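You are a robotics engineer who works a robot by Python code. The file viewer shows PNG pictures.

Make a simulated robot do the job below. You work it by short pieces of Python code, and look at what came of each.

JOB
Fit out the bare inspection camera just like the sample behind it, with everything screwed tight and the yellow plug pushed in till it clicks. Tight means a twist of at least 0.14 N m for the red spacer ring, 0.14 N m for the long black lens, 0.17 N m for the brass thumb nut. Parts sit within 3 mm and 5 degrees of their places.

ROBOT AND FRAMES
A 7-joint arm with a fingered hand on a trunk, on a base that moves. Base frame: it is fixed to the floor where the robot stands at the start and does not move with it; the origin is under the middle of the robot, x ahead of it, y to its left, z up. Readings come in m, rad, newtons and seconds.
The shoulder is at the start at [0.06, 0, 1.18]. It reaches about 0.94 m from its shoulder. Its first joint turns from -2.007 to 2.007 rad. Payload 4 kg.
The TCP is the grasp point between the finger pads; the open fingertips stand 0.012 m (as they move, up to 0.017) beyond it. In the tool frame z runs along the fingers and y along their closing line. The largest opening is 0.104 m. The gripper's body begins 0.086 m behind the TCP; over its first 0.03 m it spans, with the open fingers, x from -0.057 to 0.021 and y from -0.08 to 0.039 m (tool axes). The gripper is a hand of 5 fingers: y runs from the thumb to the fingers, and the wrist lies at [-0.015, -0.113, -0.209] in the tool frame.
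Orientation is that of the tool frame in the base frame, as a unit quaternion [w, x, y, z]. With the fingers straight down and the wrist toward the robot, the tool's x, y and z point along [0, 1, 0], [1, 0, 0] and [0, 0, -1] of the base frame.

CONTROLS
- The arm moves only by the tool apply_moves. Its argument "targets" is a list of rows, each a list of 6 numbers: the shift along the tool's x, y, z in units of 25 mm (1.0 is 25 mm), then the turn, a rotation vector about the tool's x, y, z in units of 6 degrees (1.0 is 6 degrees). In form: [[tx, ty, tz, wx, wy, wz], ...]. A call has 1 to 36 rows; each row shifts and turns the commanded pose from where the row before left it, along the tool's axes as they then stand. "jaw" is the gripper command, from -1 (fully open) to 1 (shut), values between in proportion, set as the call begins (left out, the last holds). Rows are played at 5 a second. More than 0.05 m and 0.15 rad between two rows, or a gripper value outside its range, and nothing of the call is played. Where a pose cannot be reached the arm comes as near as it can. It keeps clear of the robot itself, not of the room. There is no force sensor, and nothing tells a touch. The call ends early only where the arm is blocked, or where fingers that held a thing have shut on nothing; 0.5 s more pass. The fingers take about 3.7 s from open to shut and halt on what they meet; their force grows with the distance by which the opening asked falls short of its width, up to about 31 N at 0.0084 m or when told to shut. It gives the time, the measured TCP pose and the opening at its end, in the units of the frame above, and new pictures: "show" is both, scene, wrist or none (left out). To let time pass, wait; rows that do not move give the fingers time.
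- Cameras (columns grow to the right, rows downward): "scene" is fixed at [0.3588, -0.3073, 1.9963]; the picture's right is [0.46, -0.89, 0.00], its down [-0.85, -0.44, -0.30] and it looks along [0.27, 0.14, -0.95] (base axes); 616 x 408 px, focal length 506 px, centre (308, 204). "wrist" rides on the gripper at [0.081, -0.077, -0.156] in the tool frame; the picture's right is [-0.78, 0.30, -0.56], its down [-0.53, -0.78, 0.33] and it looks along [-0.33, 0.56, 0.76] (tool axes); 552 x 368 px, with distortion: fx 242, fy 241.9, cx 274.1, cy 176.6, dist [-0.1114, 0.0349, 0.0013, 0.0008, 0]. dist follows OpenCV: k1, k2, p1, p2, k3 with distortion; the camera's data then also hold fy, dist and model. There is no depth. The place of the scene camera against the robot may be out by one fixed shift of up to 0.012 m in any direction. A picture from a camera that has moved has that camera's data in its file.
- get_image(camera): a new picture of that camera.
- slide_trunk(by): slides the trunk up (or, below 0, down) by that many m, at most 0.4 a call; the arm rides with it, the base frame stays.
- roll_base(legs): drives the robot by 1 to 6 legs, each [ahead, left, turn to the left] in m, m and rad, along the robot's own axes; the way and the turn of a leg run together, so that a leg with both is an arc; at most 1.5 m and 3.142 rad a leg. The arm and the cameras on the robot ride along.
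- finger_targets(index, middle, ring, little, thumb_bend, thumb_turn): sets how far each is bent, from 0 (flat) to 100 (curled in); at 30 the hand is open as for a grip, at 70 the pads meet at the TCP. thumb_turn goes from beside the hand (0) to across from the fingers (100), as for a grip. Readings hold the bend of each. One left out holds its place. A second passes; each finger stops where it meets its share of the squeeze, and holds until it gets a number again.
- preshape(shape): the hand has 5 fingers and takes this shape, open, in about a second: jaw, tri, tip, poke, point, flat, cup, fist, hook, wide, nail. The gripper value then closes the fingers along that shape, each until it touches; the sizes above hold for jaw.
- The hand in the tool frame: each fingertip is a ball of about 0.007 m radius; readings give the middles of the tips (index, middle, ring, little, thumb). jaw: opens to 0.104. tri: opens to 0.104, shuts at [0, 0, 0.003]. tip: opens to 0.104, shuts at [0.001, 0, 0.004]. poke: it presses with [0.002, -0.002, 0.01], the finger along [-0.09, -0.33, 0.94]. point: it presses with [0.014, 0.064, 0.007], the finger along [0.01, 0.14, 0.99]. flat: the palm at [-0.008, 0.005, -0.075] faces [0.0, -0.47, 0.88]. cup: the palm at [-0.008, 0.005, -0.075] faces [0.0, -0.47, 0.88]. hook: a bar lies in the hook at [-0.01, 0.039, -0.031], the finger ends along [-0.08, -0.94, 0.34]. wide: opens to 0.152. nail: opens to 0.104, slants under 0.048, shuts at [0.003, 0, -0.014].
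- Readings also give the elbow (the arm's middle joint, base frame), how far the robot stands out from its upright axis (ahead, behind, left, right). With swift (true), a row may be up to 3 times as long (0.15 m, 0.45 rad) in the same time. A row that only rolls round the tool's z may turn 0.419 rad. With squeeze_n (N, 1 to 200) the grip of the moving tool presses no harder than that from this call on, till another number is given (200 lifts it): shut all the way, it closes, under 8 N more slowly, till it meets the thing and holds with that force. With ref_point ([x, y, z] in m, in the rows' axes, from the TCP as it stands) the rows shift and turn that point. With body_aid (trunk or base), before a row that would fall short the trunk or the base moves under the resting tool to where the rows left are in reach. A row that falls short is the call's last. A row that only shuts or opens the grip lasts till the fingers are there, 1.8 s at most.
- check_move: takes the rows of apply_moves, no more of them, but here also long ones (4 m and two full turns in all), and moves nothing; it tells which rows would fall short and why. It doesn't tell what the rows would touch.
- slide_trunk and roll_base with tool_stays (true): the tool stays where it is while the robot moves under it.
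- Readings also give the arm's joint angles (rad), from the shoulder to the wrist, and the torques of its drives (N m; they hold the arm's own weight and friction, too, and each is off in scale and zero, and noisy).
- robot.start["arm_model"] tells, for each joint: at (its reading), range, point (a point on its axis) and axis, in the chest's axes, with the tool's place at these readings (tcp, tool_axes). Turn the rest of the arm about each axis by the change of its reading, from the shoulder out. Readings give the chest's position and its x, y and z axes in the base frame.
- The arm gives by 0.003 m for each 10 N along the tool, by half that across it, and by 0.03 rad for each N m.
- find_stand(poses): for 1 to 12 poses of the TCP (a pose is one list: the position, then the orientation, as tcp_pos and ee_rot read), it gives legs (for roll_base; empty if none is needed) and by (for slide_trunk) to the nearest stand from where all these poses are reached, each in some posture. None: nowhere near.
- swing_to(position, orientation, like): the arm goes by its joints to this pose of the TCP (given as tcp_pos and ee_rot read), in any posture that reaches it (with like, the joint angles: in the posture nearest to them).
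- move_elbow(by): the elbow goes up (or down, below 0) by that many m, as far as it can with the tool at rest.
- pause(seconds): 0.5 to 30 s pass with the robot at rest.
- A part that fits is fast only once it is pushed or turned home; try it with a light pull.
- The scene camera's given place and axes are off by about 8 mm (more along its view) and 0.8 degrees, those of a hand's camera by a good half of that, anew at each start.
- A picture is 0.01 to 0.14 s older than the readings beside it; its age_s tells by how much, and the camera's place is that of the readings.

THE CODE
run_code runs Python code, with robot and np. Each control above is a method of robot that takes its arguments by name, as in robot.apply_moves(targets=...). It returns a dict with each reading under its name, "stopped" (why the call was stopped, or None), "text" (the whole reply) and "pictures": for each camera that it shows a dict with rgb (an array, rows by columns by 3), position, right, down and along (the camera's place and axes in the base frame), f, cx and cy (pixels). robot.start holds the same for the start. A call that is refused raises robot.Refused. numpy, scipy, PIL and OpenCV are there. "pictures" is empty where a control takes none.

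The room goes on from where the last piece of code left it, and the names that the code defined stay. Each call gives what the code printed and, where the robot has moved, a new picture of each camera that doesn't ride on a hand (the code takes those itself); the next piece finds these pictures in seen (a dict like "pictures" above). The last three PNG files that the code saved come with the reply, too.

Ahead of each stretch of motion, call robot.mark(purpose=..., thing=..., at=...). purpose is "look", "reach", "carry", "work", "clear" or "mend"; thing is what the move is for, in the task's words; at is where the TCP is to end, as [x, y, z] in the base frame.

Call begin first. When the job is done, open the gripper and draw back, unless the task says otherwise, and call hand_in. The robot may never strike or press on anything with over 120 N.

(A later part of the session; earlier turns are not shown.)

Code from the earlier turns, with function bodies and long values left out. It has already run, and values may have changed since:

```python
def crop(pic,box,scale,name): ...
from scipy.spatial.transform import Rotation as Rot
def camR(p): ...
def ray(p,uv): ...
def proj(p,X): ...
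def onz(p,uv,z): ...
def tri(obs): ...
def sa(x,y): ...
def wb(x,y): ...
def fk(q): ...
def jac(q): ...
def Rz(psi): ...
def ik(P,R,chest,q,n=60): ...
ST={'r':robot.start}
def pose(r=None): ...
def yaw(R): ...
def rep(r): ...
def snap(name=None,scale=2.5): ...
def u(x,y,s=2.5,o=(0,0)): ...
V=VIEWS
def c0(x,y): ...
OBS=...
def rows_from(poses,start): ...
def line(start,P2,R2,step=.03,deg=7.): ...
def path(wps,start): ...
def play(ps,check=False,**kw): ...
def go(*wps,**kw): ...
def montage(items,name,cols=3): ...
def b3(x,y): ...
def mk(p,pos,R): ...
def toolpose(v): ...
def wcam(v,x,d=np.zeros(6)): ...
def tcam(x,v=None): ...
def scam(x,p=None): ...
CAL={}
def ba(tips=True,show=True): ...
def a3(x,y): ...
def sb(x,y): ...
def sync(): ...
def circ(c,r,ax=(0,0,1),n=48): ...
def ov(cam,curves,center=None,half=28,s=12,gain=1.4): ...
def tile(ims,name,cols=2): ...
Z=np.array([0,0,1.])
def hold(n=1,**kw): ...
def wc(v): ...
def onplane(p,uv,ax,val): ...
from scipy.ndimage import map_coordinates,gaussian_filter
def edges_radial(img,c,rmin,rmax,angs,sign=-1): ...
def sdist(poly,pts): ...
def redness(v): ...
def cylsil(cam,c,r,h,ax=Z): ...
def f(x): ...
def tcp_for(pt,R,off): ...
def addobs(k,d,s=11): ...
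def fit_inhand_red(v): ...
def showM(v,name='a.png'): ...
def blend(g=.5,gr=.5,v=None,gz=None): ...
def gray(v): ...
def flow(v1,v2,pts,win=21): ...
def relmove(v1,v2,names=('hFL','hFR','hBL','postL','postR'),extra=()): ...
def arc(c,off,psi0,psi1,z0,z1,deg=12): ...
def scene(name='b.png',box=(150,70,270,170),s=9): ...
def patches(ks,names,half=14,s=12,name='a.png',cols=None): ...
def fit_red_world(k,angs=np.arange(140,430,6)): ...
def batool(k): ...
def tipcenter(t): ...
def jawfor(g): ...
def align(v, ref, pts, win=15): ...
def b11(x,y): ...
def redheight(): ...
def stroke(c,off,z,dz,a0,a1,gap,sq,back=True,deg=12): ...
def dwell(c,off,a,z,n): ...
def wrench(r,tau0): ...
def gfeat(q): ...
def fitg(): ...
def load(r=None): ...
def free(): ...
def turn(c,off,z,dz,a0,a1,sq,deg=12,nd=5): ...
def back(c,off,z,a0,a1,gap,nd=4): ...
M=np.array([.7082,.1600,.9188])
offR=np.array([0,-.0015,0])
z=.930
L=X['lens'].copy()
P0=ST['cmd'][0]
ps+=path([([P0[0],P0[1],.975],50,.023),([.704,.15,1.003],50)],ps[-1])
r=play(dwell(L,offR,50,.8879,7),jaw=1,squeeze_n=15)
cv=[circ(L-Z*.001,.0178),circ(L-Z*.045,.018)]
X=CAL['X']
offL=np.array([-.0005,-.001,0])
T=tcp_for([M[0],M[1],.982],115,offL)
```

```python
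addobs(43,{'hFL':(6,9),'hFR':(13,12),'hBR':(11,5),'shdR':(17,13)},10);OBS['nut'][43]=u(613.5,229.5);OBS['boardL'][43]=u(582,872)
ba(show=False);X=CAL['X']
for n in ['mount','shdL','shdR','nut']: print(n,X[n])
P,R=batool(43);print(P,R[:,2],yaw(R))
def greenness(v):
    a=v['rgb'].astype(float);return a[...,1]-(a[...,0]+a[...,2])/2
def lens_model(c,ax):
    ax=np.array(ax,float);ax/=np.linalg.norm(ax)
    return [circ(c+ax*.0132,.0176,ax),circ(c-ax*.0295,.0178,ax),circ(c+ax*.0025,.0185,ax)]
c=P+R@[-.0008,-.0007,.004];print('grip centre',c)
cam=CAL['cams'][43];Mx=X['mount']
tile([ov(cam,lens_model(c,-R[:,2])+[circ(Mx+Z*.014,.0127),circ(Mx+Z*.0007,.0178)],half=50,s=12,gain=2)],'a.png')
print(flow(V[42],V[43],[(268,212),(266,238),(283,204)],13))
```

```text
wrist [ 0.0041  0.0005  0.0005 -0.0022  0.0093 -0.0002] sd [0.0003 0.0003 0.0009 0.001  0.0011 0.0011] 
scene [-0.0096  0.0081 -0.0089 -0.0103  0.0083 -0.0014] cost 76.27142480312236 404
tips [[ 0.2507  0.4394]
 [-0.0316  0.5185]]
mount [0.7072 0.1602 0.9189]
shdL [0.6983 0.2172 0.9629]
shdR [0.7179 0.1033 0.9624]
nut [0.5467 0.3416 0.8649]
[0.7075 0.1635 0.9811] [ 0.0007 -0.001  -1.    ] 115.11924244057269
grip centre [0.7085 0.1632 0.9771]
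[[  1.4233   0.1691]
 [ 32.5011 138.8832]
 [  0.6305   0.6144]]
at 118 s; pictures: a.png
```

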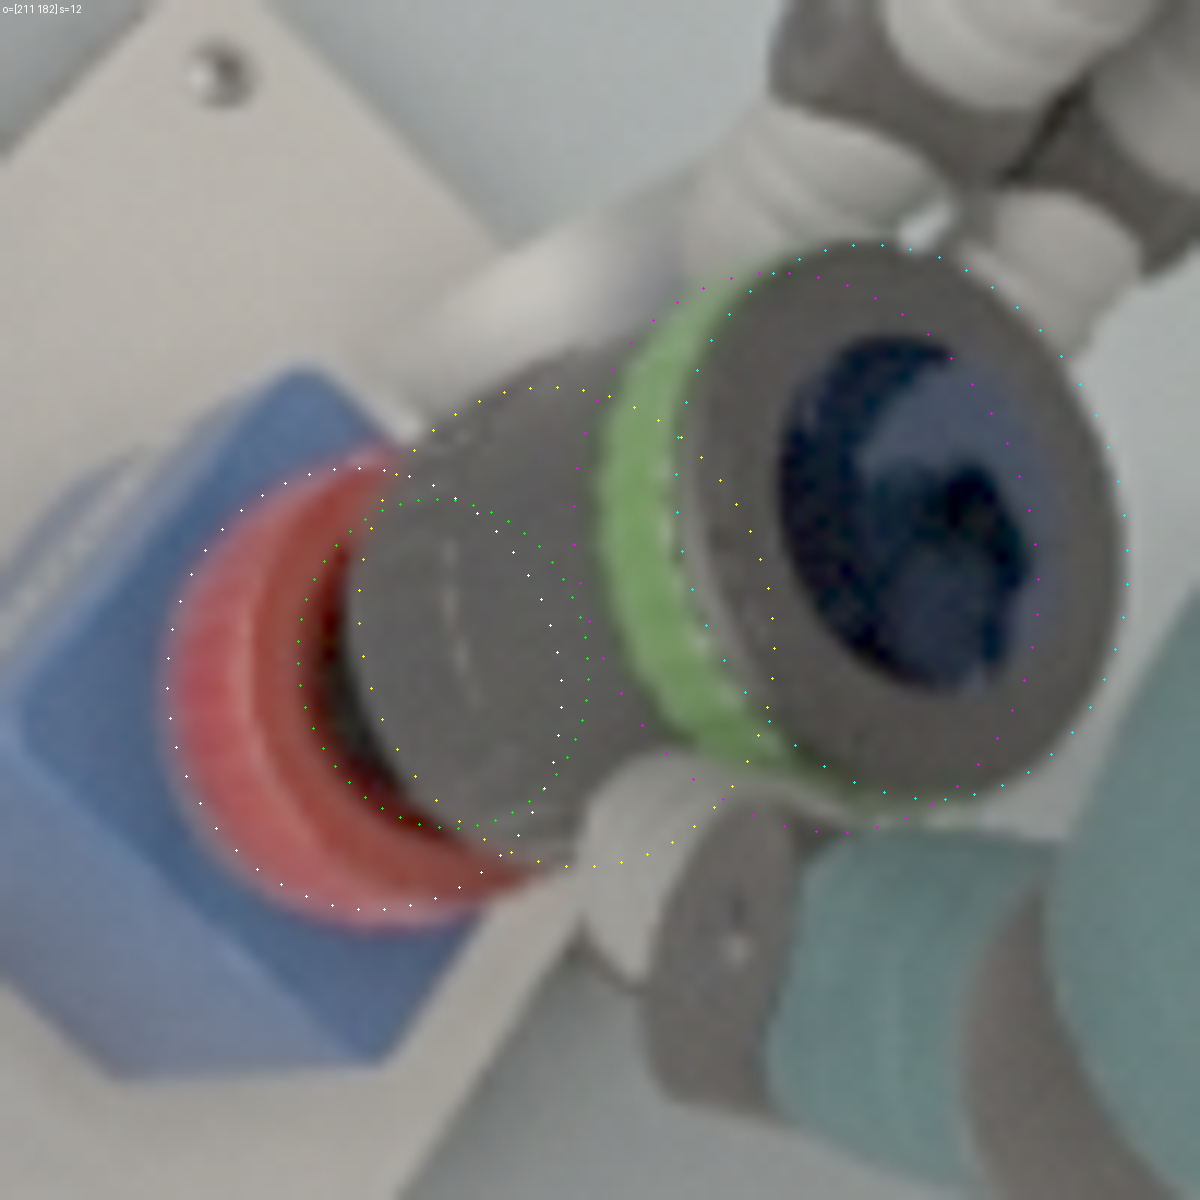

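```python
M=np.array([.7080,.1602,.9189]);offL=np.array([-.0006,-.001,0])
blend(.95,.3,{'TP':batool(43)})
T=tcp_for([M[0],M[1],.977],115,offL)
go((T,115,.003),(T*[1,1,0]+Z*.9705,115,.002));snap();w=load();print(tipcenter(ST['r']['fingertips']))
def showL(name='a.png'):
    v=V[-1];cam=wc(v);P,R=v['TP'];c,_=tipcenter(v['tips']);c=P+R@np.r_[c,.004];print('grip centre',c)
    ov(cam,lens_model(c,Z)+[circ(M+Z*.014,.0176),circ(M+Z*.0007,.0178)],half=50,s=9,gain=2).save(name)
showL()
```

```text
t 119.6 stop None P [0.7068 0.1597 0.9699] psi 115.1 z [ 0.002  0.    -1.   ] gap 0.0273 bend [60.0, 60.0, 100.0, 100.0, 58.0, 100.0] 
   q [0.094, 0.969, 0.239, 0.838, 0.398, 1.597, -1.981] tau [-0.89, -21.31, 1.04, -7.99, 0.93, 0.29, 0.12] elb [0.426, 0.034, 1.2576]
   rows 6 err mm [-0.2 -1.2 -0.6] deg [ 0.02 -0.11  0.07]
view 44
   hand exerts F [0.6 0.6 0.2] Mz 0.02
(array([-0.0008, -0.0006]), np.float64(0.022317913361175466))
grip centre [0.7082 0.1589 0.9663]
at 120 s; pictures: scene, a.png
```

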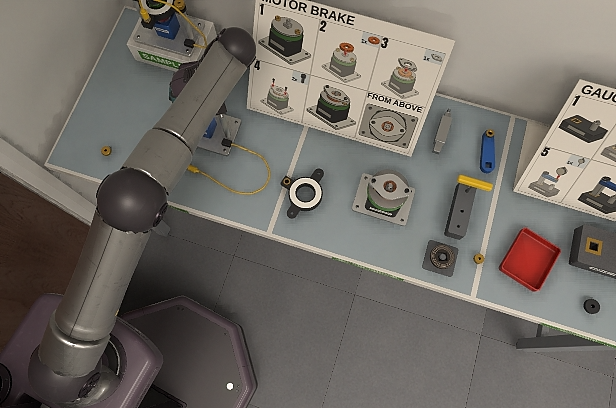

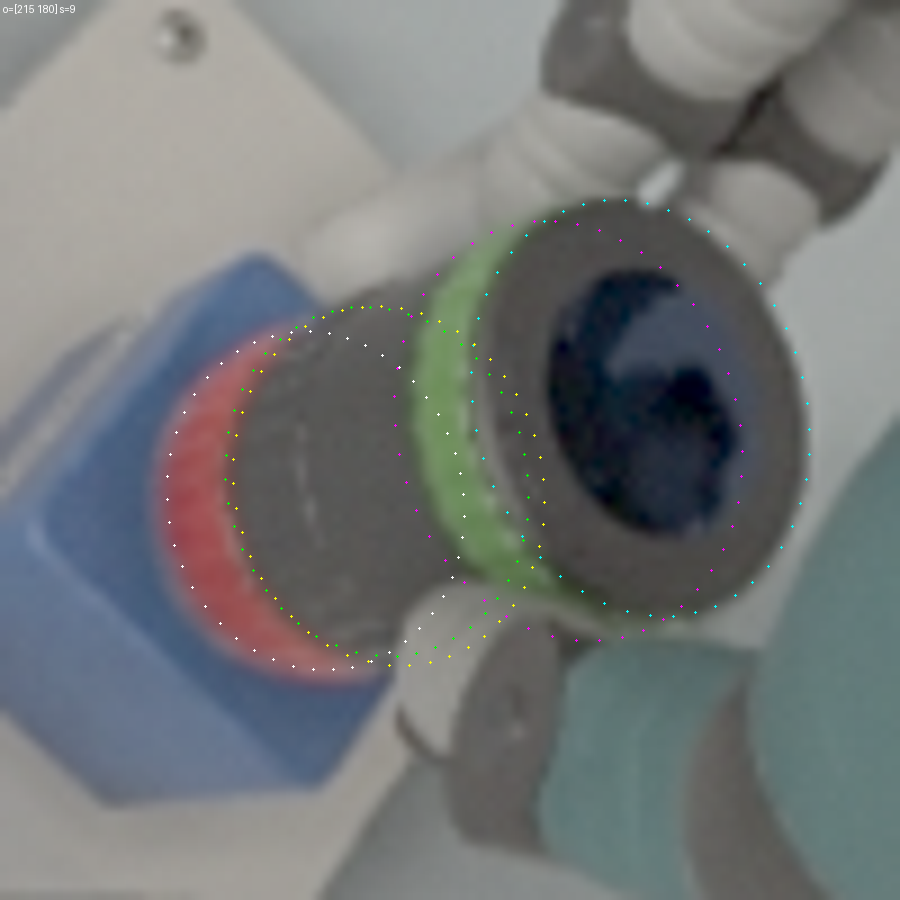

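```python
robot.mark(purpose='work',thing='long black lens',at=[float(T[0]),float(T[1]),.967])
go((T*[1,1,0]+Z*.9685,115,.001));snap();w=load();print(tipcenter(ST['r']['fingertips']));showL()
play(arc(M,offL,115,-50,.9685,.968),check=True)
```

```text
t 120.3 stop None P [0.7083 0.1605 0.9689] psi 115.2 z [ 0.002  0.    -1.   ] gap 0.0273 bend [60.0, 60.0, 100.0, 100.0, 58.0, 100.0] 
   q [0.094, 0.972, 0.239, 0.838, 0.4, 1.595, -1.983] tau [1.35, -22.56, 0.17, -7.96, 0.29, 0.54, 0.14] elb [0.4273, 0.0303, 1.2566]
   rows 2 err mm [ 1.3 -0.4  0.4] deg [ 0.02 -0.11  0.18]
view 45
   hand exerts F [-0.1 -3.   1.8] Mz 0.04
(array([-0.0008, -0.0006]), np.float64(0.022317913361175466))
grip centre [0.7094 0.1604 0.9654]
every row is in reach
fingertips at the last pose, as now bent (base frame): [[0.729, 0.149, 0.965], [0.716, 0.137, 0.965], [0.687, 0.146, 1.035], [0.678, 0.138, 1.039], [0.694, 0.175, 0.966]]
at 120 s; pictures: scene, a.png
```

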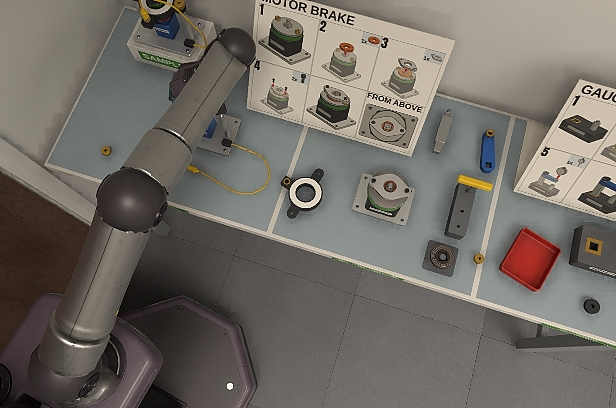

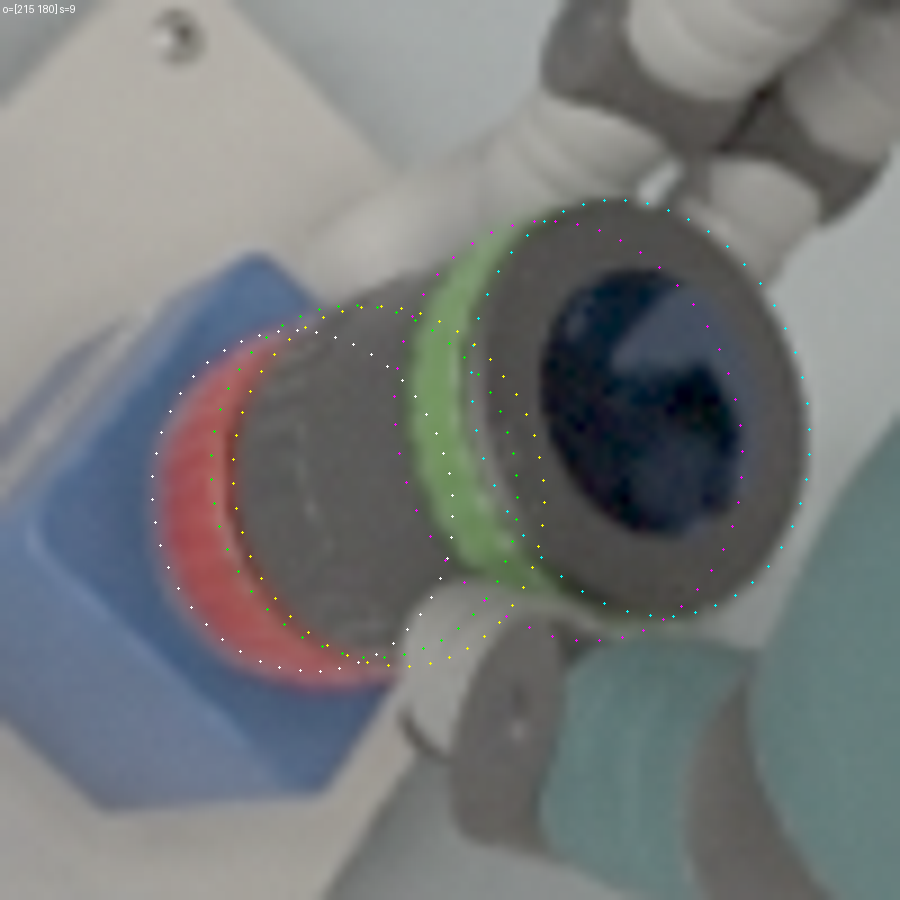

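```python
ST['cmd']=(ST['cmd'][0]-[0,.0006,0],ST['cmd'][1])
go((T*[1,1,0]+Z*.967,115,.001));snap();w=load();print(tipcenter(ST['r']['fingertips']));showL()
relmove(V[44],V[45],('hFL','hFR','hBR','shdR'));relmove(V[45],V[46],('hFL','hFR','hBR','shdR'))
```

```text
t 120.7 stop None P [0.7083 0.1604 0.9689] psi 115.2 z [ 0.002  0.    -1.   ] gap 0.0273 bend [60.0, 60.0, 100.0, 100.0, 58.0, 100.0] 
   q [0.094, 0.972, 0.239, 0.84, 0.4, 1.593, -1.983] tau [1.23, -21.65, 0.11, -7.34, 0.22, 0.4, 0.13] elb [0.4273, 0.0303, 1.2566]
   rows 2 err mm [ 1.3 -0.5  1.9] deg [ 0.02 -0.11  0.18]
view 46
   hand exerts F [-0.1 -2.6 -0. ] Mz 0.02
(array([-0.0008, -0.0006]), np.float64(0.022317913361175466))
grip centre [0.7094 0.1604 0.9654]
hand moved mm [ 0.12  1.12 -1.72] res 0.08
hand moved mm [-0.03 -0.    0.02] res 0.06
at 121 s; pictures: scene, a.png
```

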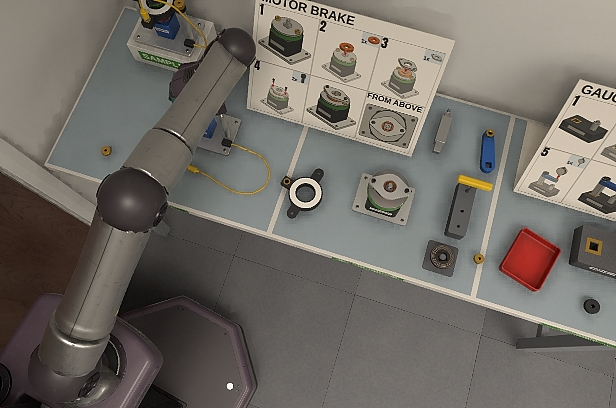

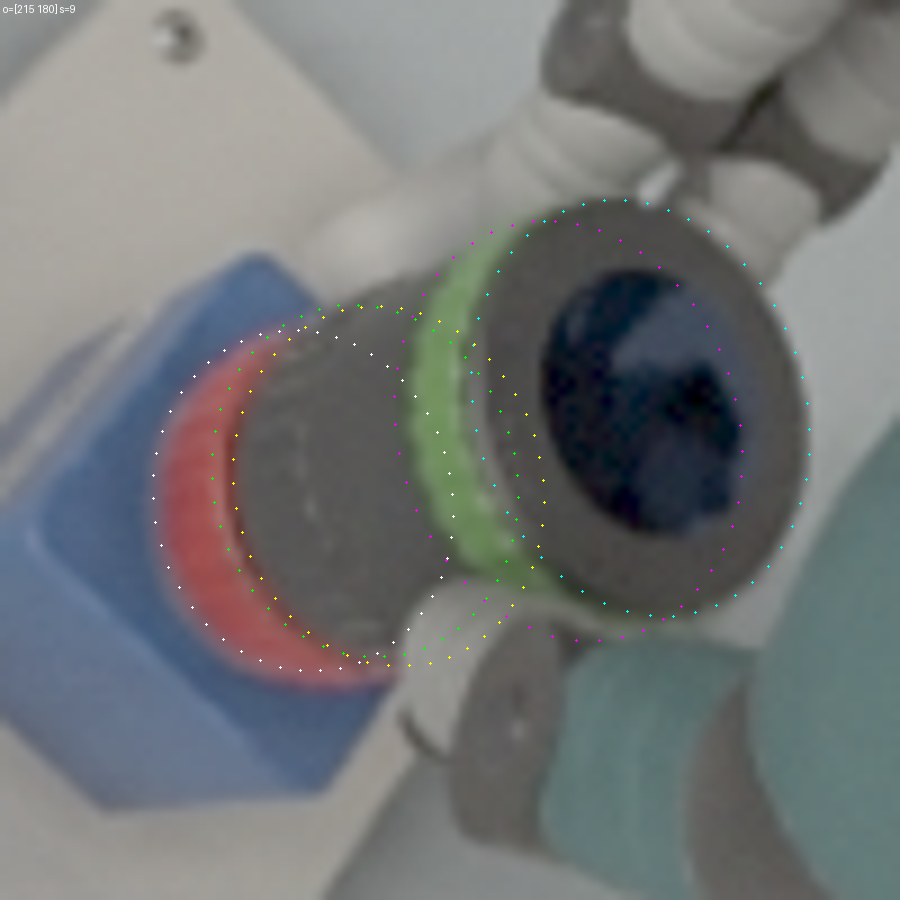

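```python
r=play(arc(M,offL,115,-50,.967,.9667,10));snap();w=load();print(tipcenter(ST['r']['fingertips']),np.array(r['fingertips'])[[0,1,4]].ravel());showL();showM(V[-1],'b.png')
```

```text
t 124.6 stop None P [0.7107 0.1602 0.9677] psi -50.0 z [ 0.005  0.004 -1.   ] gap 0.0267 bend [61.0, 61.0, 100.0, 100.0, 58.0, 100.0] 
   q [-1.021, 0.972, -1.192, 1.431, 0.412, 0.867, 0.895] tau [0.45, -15.8, -6.9, -5.36, -0.51, -0.59, 0.22] elb [0.2897, 0.3059, 1.2568]
   rows 17 err mm [1.6 0.4 1. ] deg [ 0.23 -0.28 -0.01]
view 47
   hand exerts F [ 1.2 -0.8 -1.8] Mz -0.13
(array([ 0.0001, -0.002 ]), np.float64(0.02293661131402576)) [ 0.0092  0.0191  0.0052 -0.01    0.0186  0.0042 -0.0005 -0.0249  0.0019]
grip centre [0.7086 0.162  0.964 ]
at 125 s; pictures: scene, a.png, b.png
```

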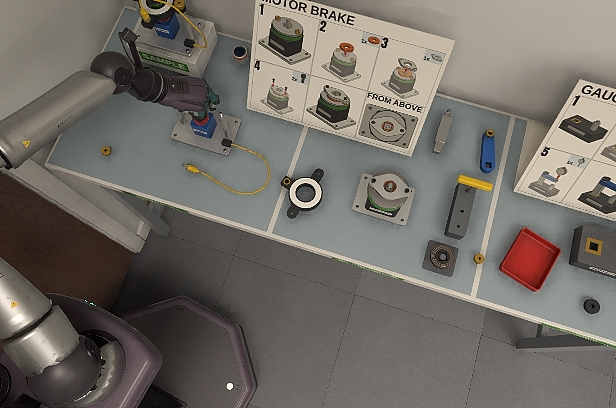

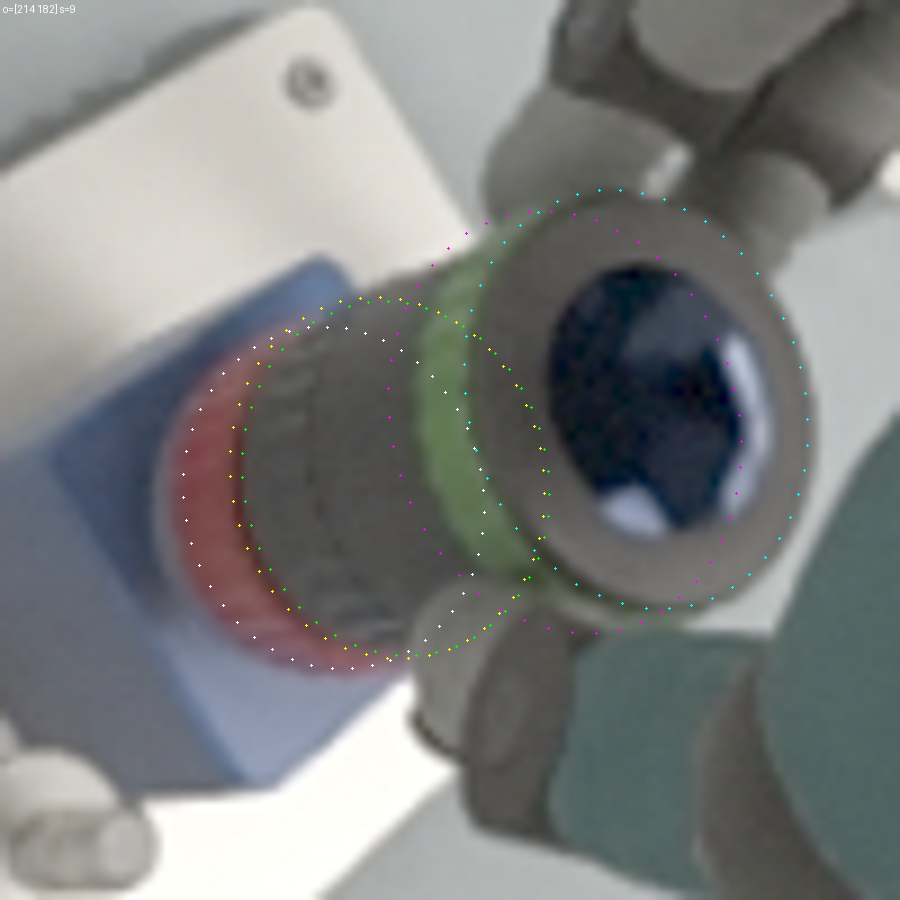

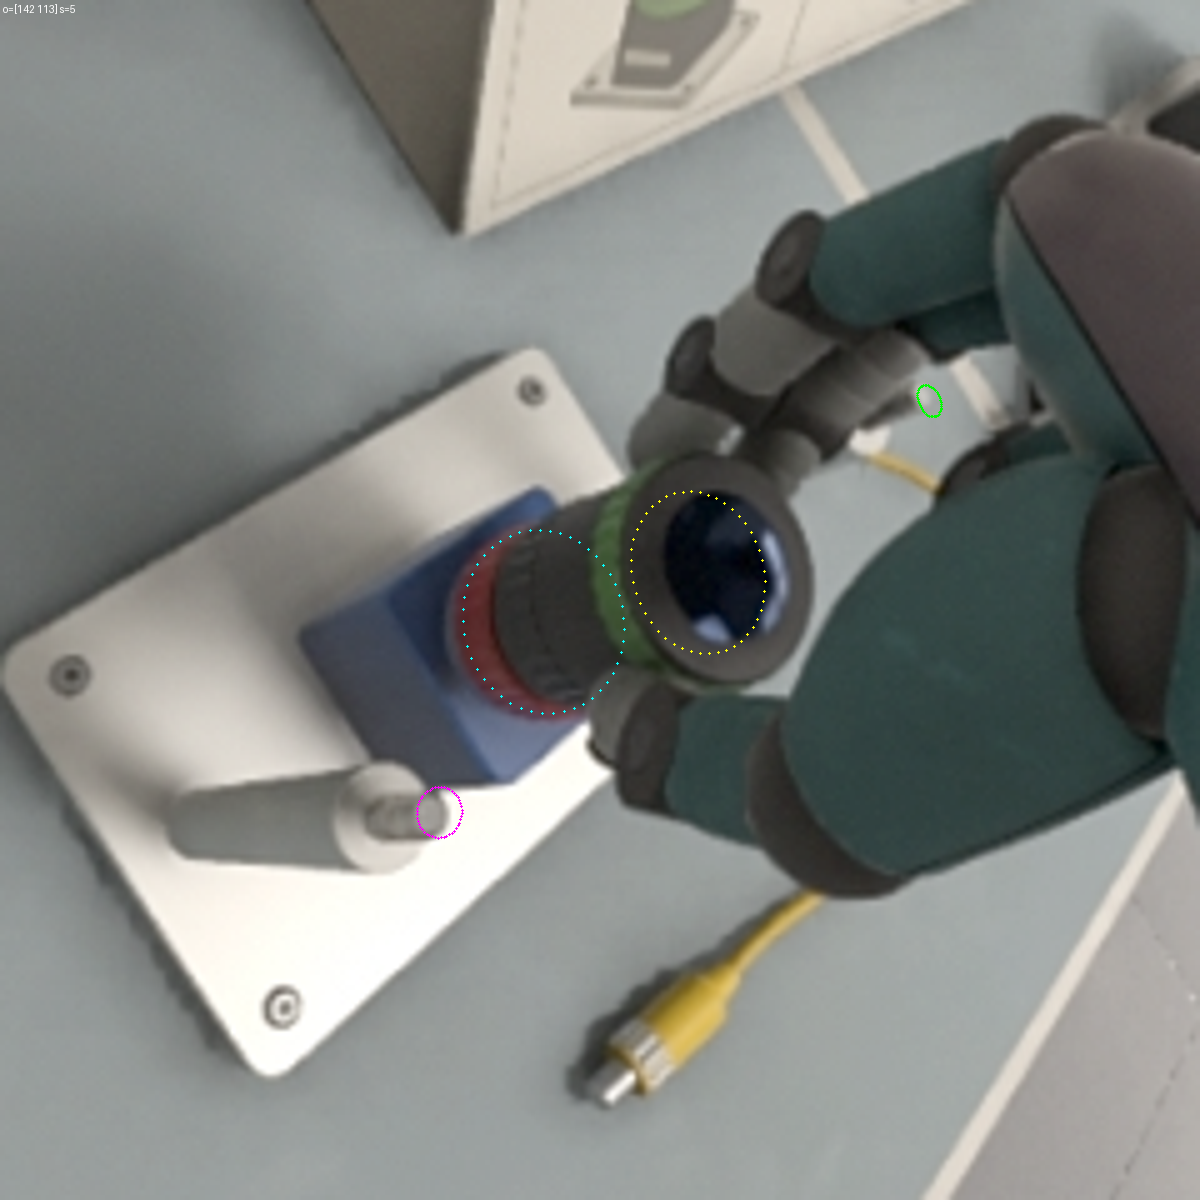

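```python
def sideprof(v,img,c,r,zs,cam=None,half=35):
    cam=cam or wc(v);d=cam['position']-c;a0=np.arctan2(d[1],d[0]);an=a0+np.radians(np.linspace(-half,half,29))
    out=[]
    for z_ in zs:
        q=proj(cam,np.c_[c[0]+r*np.cos(an),c[1]+r*np.sin(an),np.full(len(an),z_)]);out.append(map_coordinates(img,[q[:,1],q[:,0]],order=1).mean())
    return np.array(out)
def lensheight(v,c=None):
    c=M if c is None else c
    zs=np.arange(-.008,.065,.00005);g=np.gradient(gaussian_filter(sideprof(v,greenness(v),c,.0185,c[2]+zs),16));rr=np.gradient(gaussian_filter(sideprof(v,redness(v),c,.0178,c[2]+zs),16))
    m=zs>.035;m2=zs<.007;m3=(zs>.007)&(zs<.025)
    r0=zs[m2][np.argmax(rr[m2])];r1=zs[m3][np.argmin(rr[m3])];g0=zs[m][np.argmax(g[m])];g1=zs[m][np.argmin(g[m])]
    print('   red0 %.2f | rel: red1 %.2f green %.2f..%.2f'%(r0*1e3,(r1-r0)*1e3,(g0-r0)*1e3,(g1-r0)*1e3))
for k in (44,45,46,47): lensheight(V[k])
z=.9682
def thumbx(): return ST['r']['fingertips'][4][0]
for i in range(3):
    back(M,offL,z,115,-50,.041);lensheight(V[-1]);blend(.35,.2,V[-1])
    if ST['r']['stopped']:break
    w=turn(M,offL,z,.0004,115,-50,15);z-=.0003;lensheight(V[-1])
    if ST['r']['stopped'] or w[5]<-.22 or abs(thumbx())>.003:break
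tile([ov(wc(V[k]),[M],M+Z*.03,half=50,s=5,gain=2) for k in range(len(V)-6,len(V))],'c.png',3)
```

```text
red0 -1.00 | rel: red1 14.85 green 52.45..60.40
   red0 1.80 | rel: red1 16.10 green 51.30..58.90
   red0 1.65 | rel: red1 15.95 green 51.40..59.00
   red0 -2.65 | rel: red1 15.50 green 51.75..59.55
t 128.8 stop None P [0.7064 0.1597 0.9704] psi 115.1 z [ 0.001  0.004 -1.   ] gap 0.0407 bend [54.0, 54.0, 95.0, 96.0, 54.0, 100.0] 
   q [0.117, 0.972, 0.288, 0.845, 0.367, 1.587, -1.972] tau [-0.89, -21.11, 1.25, -7.92, 0.76, 0.37, 0.18] elb [0.4259, 0.0241, 1.2568]
   rows 15 err mm [-0.6 -1.2  2.3] deg [ 0.25 -0.06  0.07]
view 48
   red0 -0.00 | rel: red1 15.85 green 51.55..59.05
t 134.1 stop None P [0.7093 0.1615 0.9682] psi -50.1 z [ 0.008 -0.004 -1.   ] gap 0.0269 bend [60.0, 60.0, 100.0, 100.0, 58.0, 100.0] 
   q [-1.023, 0.96, -1.173, 1.435, 0.372, 0.859, 0.925] tau [1.59, -16.84, -9.38, -5.13, -1.46, -0.46, 0.12] elb [0.2892, 0.3061, 1.2604]
   rows 19 err mm [0.2 1.7 0.4] deg [-0.21 -0.44 -0.12]
   tips [ 0.0088  0.0207  0.0041 -0.01    0.02    0.0045 -0.0003 -0.0233  0.0028]
view 49
   hand exerts F [-0.7 -3.8  2.8] Mz -0.09
   red0 -3.05 | rel: red1 14.95 green 51.70..59.50
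t 138.3 stop None P [0.7071 0.1586 0.9684] psi 114.8 z [-0.001 -0.004 -1.   ] gap 0.0393 bend [53.0, 54.0, 95.0, 96.0, 55.0, 100.0] 
   q [0.12, 0.976, 0.302, 0.843, 0.349, 1.583, -1.962] tau [-0.91, -20.88, 0.91, -7.6, 0.72, 0.36, 0.14] elb [0.4291, 0.0248, 1.257]
   rows 15 err mm [ 0.1 -2.3  0.6] deg [-0.25  0.06 -0.18]
view 50
   red0 -0.90 | rel: red1 15.50 green 51.50..59.25
t 143.3 stop None P [0.7102 0.1619 0.9682] psi -50.4 z [ 0.004  0.006 -1.   ] gap 0.0271 bend [61.0, 60.0, 100.0, 100.0, 58.0, 100.0] 
   q [-1.011, 0.956, -1.164, 1.426, 0.372, 0.866, 0.927] tau [1.49, -17.4, -9.95, -6.21, -1.46, -1.21, 0.24] elb [0.2912, 0.3049, 1.261]
   rows 19 err mm [1.1 2.1 0.7] deg [ 0.33 -0.24 -0.38]
   tips [ 0.0082  0.0184  0.0039 -0.0098  0.0207  0.0041  0.0003 -0.0232  0.0036]
view 51
   hand exerts F [ 2.  -3.6  3.8] Mz -0.10
   red0 -1.90 | rel: red1 14.80 green 50.75..58.60
t 147.6 stop None P [0.7081 0.1584 0.9693] psi 115.0 z [ 0.003 -0.003 -1.   ] gap 0.0395 bend [54.0, 54.0, 95.0, 96.0, 56.0, 100.0] 
   q [0.134, 0.983, 0.34, 0.84, 0.319, 1.58, -1.951] tau [-0.7, -21.01, 1.53, -7.77, 0.73, 0.35, 0.1] elb [0.4284, 0.0217, 1.2522]
   rows 15 err mm [ 1.1 -2.5  1.8] deg [-0.2  -0.16 -0.04]
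view 52
   red0 -0.55 | rel: red1 15.15 green 50.95..58.65
t 152.6 stop None P [0.7097 0.1609 0.9666] psi -50.5 z [ 0.009  0.003 -1.   ] gap 0.0283 bend [60.0, 60.0, 100.0, 100.0, 58.0, 100.0] 
   q [-1.012, 0.946, -1.15, 1.433, 0.346, 0.859, 0.948] tau [1.38, -17.07, -7.03, -5.68, -0.64, -0.76, 0.13] elb [0.2896, 0.3019, 1.2642]
   rows 19 err mm [ 0.6  1.1 -0.6] deg [ 0.2  -0.54 -0.48]
   tips [ 0.0088  0.0207  0.0044 -0.0089  0.021   0.0043  0.001  -0.0229  0.0035]
view 53
   hand exerts F [ 1.5 -1.7 -0.6] Mz 0.03
   red0 -1.20 | rel: red1 15.10 green 50.45..58.30
at 153 s; pictures: scene, c.png
```

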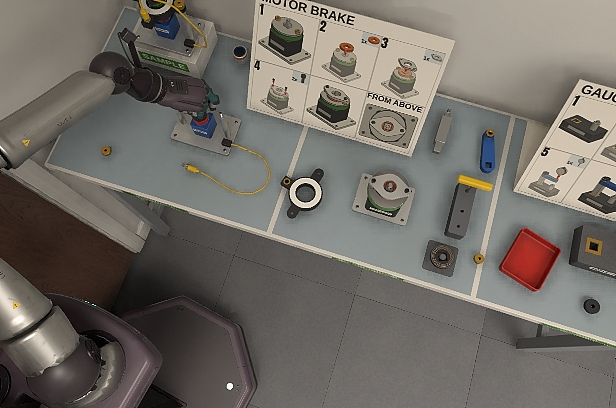

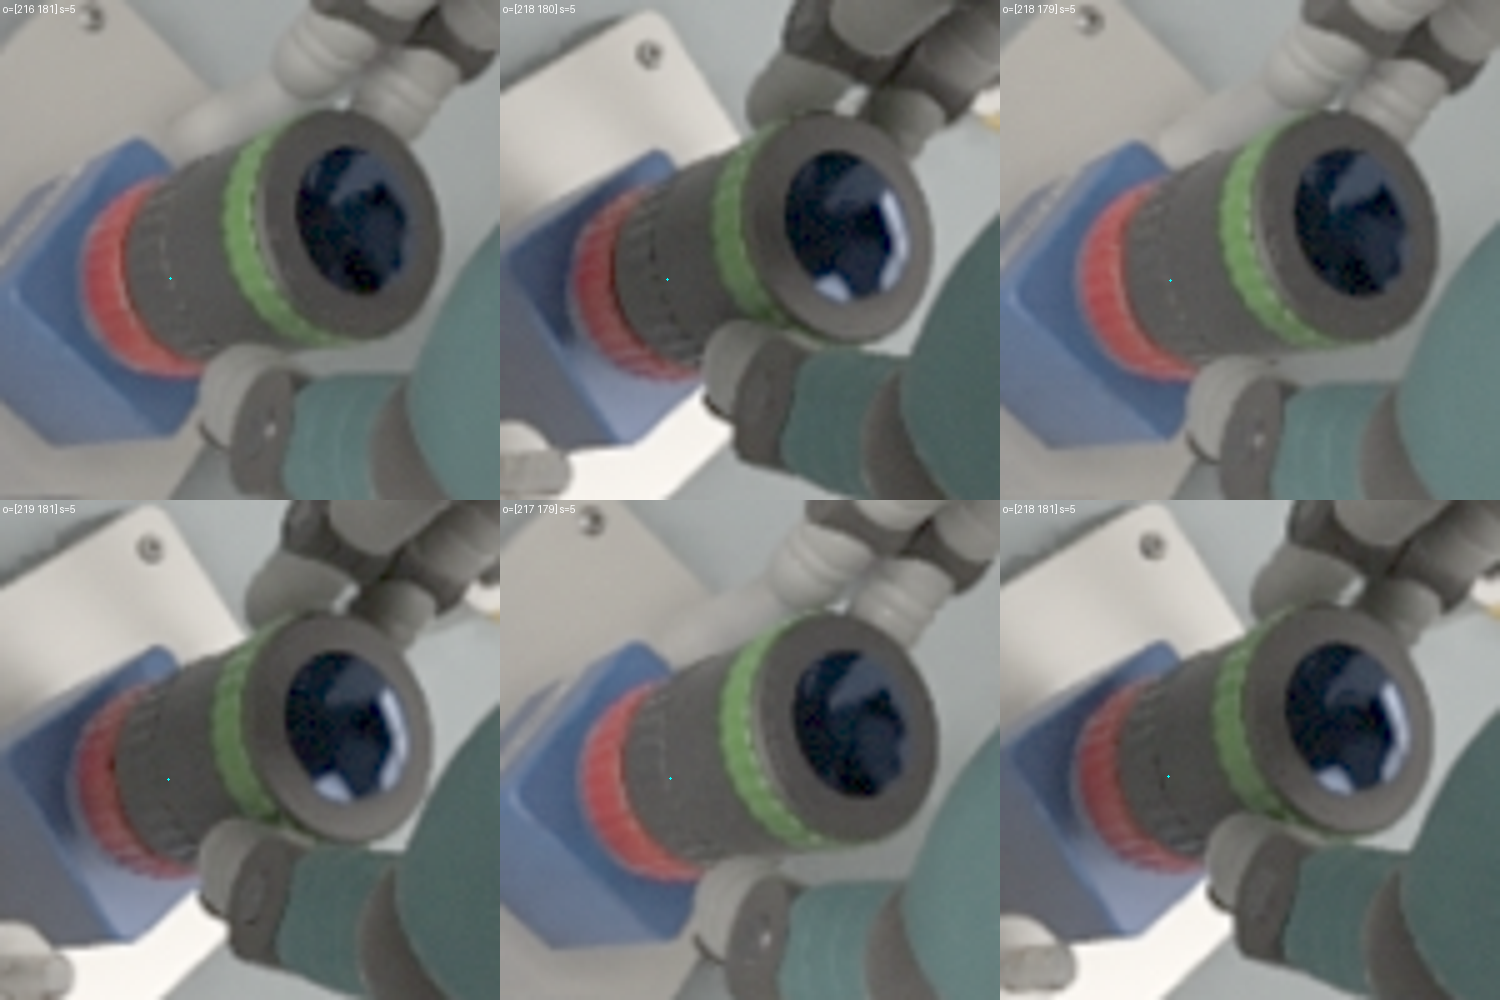

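```python
def tight(w): return w[5]<-.24 or thumbx()<-.003
done=False
for i in range(3):
    back(M,offL,z,115,-50,.041);lensheight(V[-1]);blend(.2,.2,V[-1])
    if ST['r']['stopped']:break
    marks=[30,-50] if i==0 else [60,5,-50]
    w=turn(M,offL,z,.0001,115,marks[0],22);z-=.0001;a=marks[0]
    for a1 in marks[1:]:
        if ST['r']['stopped'] or tight(w):break
        r=play(arc(M,offL,a,a1,z,z-.0001,11));z-=.0001;a=a1;snap();w=load();print('   tips',np.array(r['fingertips'])[[0,1,4]].ravel())
    lensheight(V[-1])
    if ST['r']['stopped'] or tight(w) or thumbx()>.004:break
print('at',a)
tile([ov(wc(V[k]),[M],M+Z*.03,half=50,s=5,gain=2) for k in range(len(V)-6,len(V))],'c.png',3)
```

```text
t 156.8 stop None P [0.7086 0.1602 0.9688] psi 114.7 z [-0.002  0.002 -1.   ] gap 0.0408 bend [54.0, 54.0, 95.0, 97.0, 54.0, 100.0] 
   q [0.138, 0.983, 0.346, 0.838, 0.319, 1.581, -1.944] tau [-0.89, -20.94, 1.28, -7.74, 0.77, 0.4, 0.18] elb [0.426, 0.0221, 1.2556]
   rows 15 err mm [ 1.6 -0.7  1.6] deg [ 0.09  0.14 -0.29]
view 54
   red0 1.20 | rel: red1 15.00 green 50.15..57.75
t 160.8 stop None P [0.7081 0.1632 0.9685] psi 29.9 z [ 0.     0.004 -1.   ] gap 0.0261 bend [60.0, 60.0, 100.0, 100.0, 59.0, 100.0] 
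   q [-0.045, 0.538, 0.024, 1.581, 0.571, 0.494, -0.892] tau [-0.11, -16.76, -1.05, -9.45, 0.35, -1.74, 0.11] elb [0.3186, 0.0692, 1.3606]
   rows 13 err mm [-0.5  2.   1.3] deg [ 0.26 -0.02 -0.1 ]
   tips [ 0.0087  0.02    0.0035 -0.0098  0.0205  0.0038  0.     -0.0222  0.0032]
view 55
   hand exerts F [ 4.6 -0.3 -0.2] Mz -0.08
t 163.0 stop None P [0.7094 0.1613 0.9679] psi -50.0 z [ 0.007  0.005 -1.   ] gap 0.0256 bend [60.0, 60.0, 100.0, 100.0, 59.0, 100.0] 
   q [-1.004, 0.935, -1.134, 1.431, 0.332, 0.855, 0.948] tau [1.61, -16.28, -8.51, -5.72, -1.13, -0.79, 0.19] elb [0.286, 0.2974, 1.2664]
   rows 8 err mm [0.3 1.5 0.8] deg [ 0.26 -0.39 -0.01]
view 56
   hand exerts F [ 1.7 -3.2  0.6] Mz -0.09
   tips [ 0.0084  0.0198  0.0036 -0.0098  0.0205  0.0038 -0.0002 -0.0217  0.0033]
   red0 -0.85 | rel: red1 14.70 green 49.95..57.95
t 167.2 stop None P [0.7097 0.1602 0.9673] psi 114.7 z [ 0.006 -0.001 -1.   ] gap 0.0416 bend [54.0, 54.0, 95.0, 96.0, 54.0, 100.0] 
   q [0.154, 0.988, 0.386, 0.843, 0.286, 1.567, -1.937] tau [-0.78, -21.1, 1.36, -7.64, 0.72, 0.34, 0.17] elb [0.4283, 0.0152, 1.252]
   rows 15 err mm [ 2.7 -0.7  0.3] deg [-0.04 -0.36 -0.29]
view 57
   red0 2.00 | rel: red1 15.00 green 49.70..57.20
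t 171.0 stop None P [0.7073 0.1603 0.9671] psi 59.9 z [-0.001  0.002 -1.   ] gap 0.0274 bend [59.0, 59.0, 100.0, 100.0, 59.0, 100.0] 
   q [0.182, 0.665, 0.258, 1.396, 0.545, 0.829, -1.365] tau [-0.22, -19.43, 1.35, -9.4, 0.91, -0.29, 0.17] elb [0.3511, 0.0225, 1.3368]
   rows 10 err mm [-0.7 -1.1  0.1] deg [ 0.14  0.08 -0.13]
   tips [ 0.0097  0.0211  0.0038 -0.0097  0.0222  0.0043  0.     -0.0222  0.0042]
view 58
   hand exerts F [ 0.3 -0.3  3.6] Mz -0.02
t 172.5 stop None P [0.7061 0.16   0.9676] psi 4.9 z [ 0.  0. -1.] gap 0.0254 bend [60.0, 59.0, 100.0, 100.0, 59.0, 100.0] 
   q [-0.435, 0.524, -0.363, 1.642, 0.349, 0.374, -0.195] tau [1.64, -18.42, -4.55, -10.44, -0.21, -1.92, 0.1] elb [0.2975, 0.1339, 1.3626]
   rows 5 err mm [-2.8 -0.9  0.7] deg [ 0.    0.   -0.06]
view 59
   hand exerts F [ 1.7 -3.5  5.5] Mz -0.04
   tips [ 0.01    0.0206  0.0037 -0.0079  0.022   0.0048  0.     -0.0222  0.0042]
t 174.0 stop None P [0.7088 0.1605 0.9665] psi -50.1 z [ 0.006  0.    -1.   ] gap 0.0251 bend [60.0, 59.0, 100.0, 100.0, 59.0, 100.0] 
   q [-1.0, 0.923, -1.114, 1.436, 0.298, 0.846, 0.972] tau [0.92, -18.4, -9.82, -6.91, -1.39, -0.87, 0.19] elb [0.2884, 0.2964, 1.2699]
   rows 5 err mm [-0.3  0.7 -0.3] deg [ 0.01 -0.36 -0.12]
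view 60
   hand exerts F [-0.  -2.6  6.1] Mz -0.07
   tips [ 0.01    0.0206  0.0037 -0.0072  0.0216  0.0039 -0.001  -0.024   0.0028]
   red0 0.35 | rel: red1 14.15 green 49.25..57.20
t 178.9 stop None P [0.7075 0.1603 0.9674] psi 115.0 z [ 0.002  0.    -1.   ] gap 0.0412 bend [54.0, 54.0, 95.0, 96.0, 54.0, 100.0] 
   q [0.157, 0.988, 0.396, 0.845, 0.279, 1.567, -1.934] tau [-0.66, -21.47, 1.72, -7.06, 0.84, 0.25, 0.18] elb [0.4298, 0.0114, 1.2527]
   rows 15 err mm [ 0.5 -0.6  0.7] deg [ 0.02 -0.11 -0.04]
view 61
   red0 -0.00 | rel: red1 14.90 green 49.65..57.30
t 182.3 stop None P [0.7075 0.1606 0.9669] psi 59.9 z [-0.002  0.001 -1.   ] gap 0.0266 bend [60.0, 60.0, 100.0, 100.0, 58.0, 100.0] 
   q [0.201, 0.67, 0.291, 1.395, 0.515, 0.82, -1.349] tau [-0.86, -18.16, 0.91, -7.71, 0.63, -0.37, 0.19] elb [0.3515, 0.0202, 1.3348]
   rows 10 err mm [-0.5 -0.8  0.2] deg [ 0.03  0.11 -0.13]
   tips [ 0.009   0.0208  0.0046 -0.0091  0.0212  0.0044  0.0004 -0.0214  0.0028]
view 62
   hand exerts F [0.1 0.1 0.2] Mz -0.10
t 183.8 stop None P [0.7086 0.1638 0.9661] psi 5.3 z [ 0.001  0.007 -1.   ] gap 0.0249 bend [61.0, 59.0, 100.0, 100.0, 58.0, 100.0] 
   q [-0.424, 0.524, -0.351, 1.641, 0.358, 0.372, -0.204] tau [2.78, -16.45, -5.54, -8.17, -0.42, -1.57, 0.19] elb [0.3011, 0.1304, 1.3619]
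   rows 5 err mm [-0.3  2.9 -0.5] deg [ 0.41 -0.06  0.27]
view 63
   hand exerts F [ 0.9 -5.5  1.9] Mz -0.32
   tips [ 0.0092  0.0193  0.0038 -0.0084  0.0218  0.0034 -0.0056 -0.022   0.0022]
   red0 0.50 | rel: red1 14.90 green 48.85..56.70
at 5
at 184 s; pictures: scene, c.png
```

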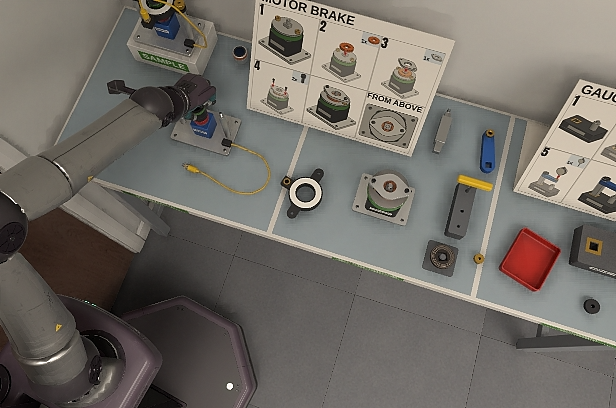

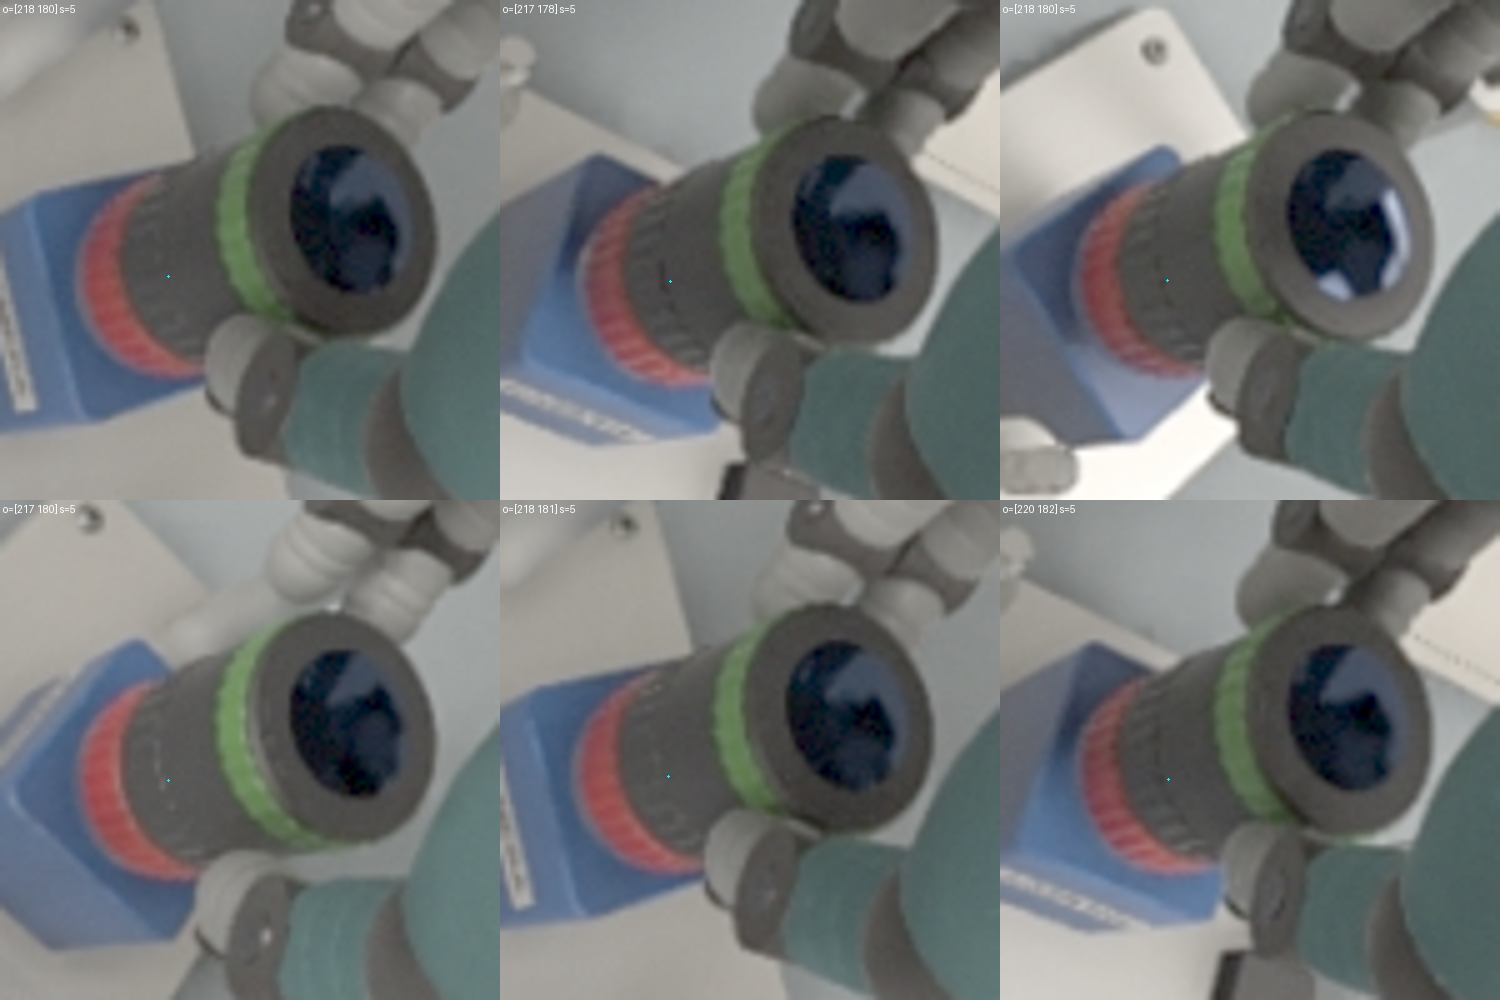

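```python
ST['cmd']=(ST['cmd'][0]-[0,.0006,0],ST['cmd'][1])
r=play(arc(M,offL,a,a-5,z,z,3));a-=5;snap();w=load();print('   tips',np.array(r['fingertips'])[[0,1,4]].ravel())
# ring light model check on older views
def Rw(a): return Rot.from_euler('z',a,degrees=True).as_matrix()
RL=dict(ro=.0400,wo=.0375,wi=.0245,ri=.0225,ear=.0578,sock=.0517,sz=.002)
def rl_model(c,R):
    ax=R[:,2];return [circ(c,RL['wo'],ax,64),circ(c,RL['wi'],ax),circ(c+R@[RL['sock'],0,RL['sz']],.0075,ax,24),circ(c+R@[0,RL['ear'],0],.0033,ax,16),circ(c+R@[0,-RL['ear'],0],.0033,ax,16),circ(c-ax*.017,RL['ro'],ax,64)]
cR=np.array([.6725,-.131,.8675])
tile([ov(CAL['cams'][k],rl_model(cR,Rw(84.7)),cR,half=h,s=s_,gain=2) for k,h,s_ in ((40,70,5),(2,44,8),(1,39,9))]+[ov(wc(V[41]),rl_model(cR,Rw(84.7)),cR,half=70,s=5,gain=2)],'a.png')
```

```text
t 184.7 stop None P [0.7101 0.1614 0.9672] psi 0.2 z [-0.003 -0.    -1.   ] gap 0.025 bend [61.0, 60.0, 100.0, 100.0, 58.0, 100.0] 
   q [-0.527, 0.541, -0.463, 1.641, 0.318, 0.379, -0.063] tau [1.59, -15.73, -4.85, -8.19, -0.24, -1.27, 0.27] elb [0.2953, 0.1496, 1.357]
   rows 2 err mm [1.1 0.6 0.6] deg [0.   0.16 0.16]
view 64
   hand exerts F [ 0.9 -3.3  1.1] Mz -0.30
   tips [ 0.0096  0.019   0.0023 -0.0077  0.0209  0.0043 -0.0036 -0.022   0.0037]
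at 185 s; pictures: scene, a.png
```

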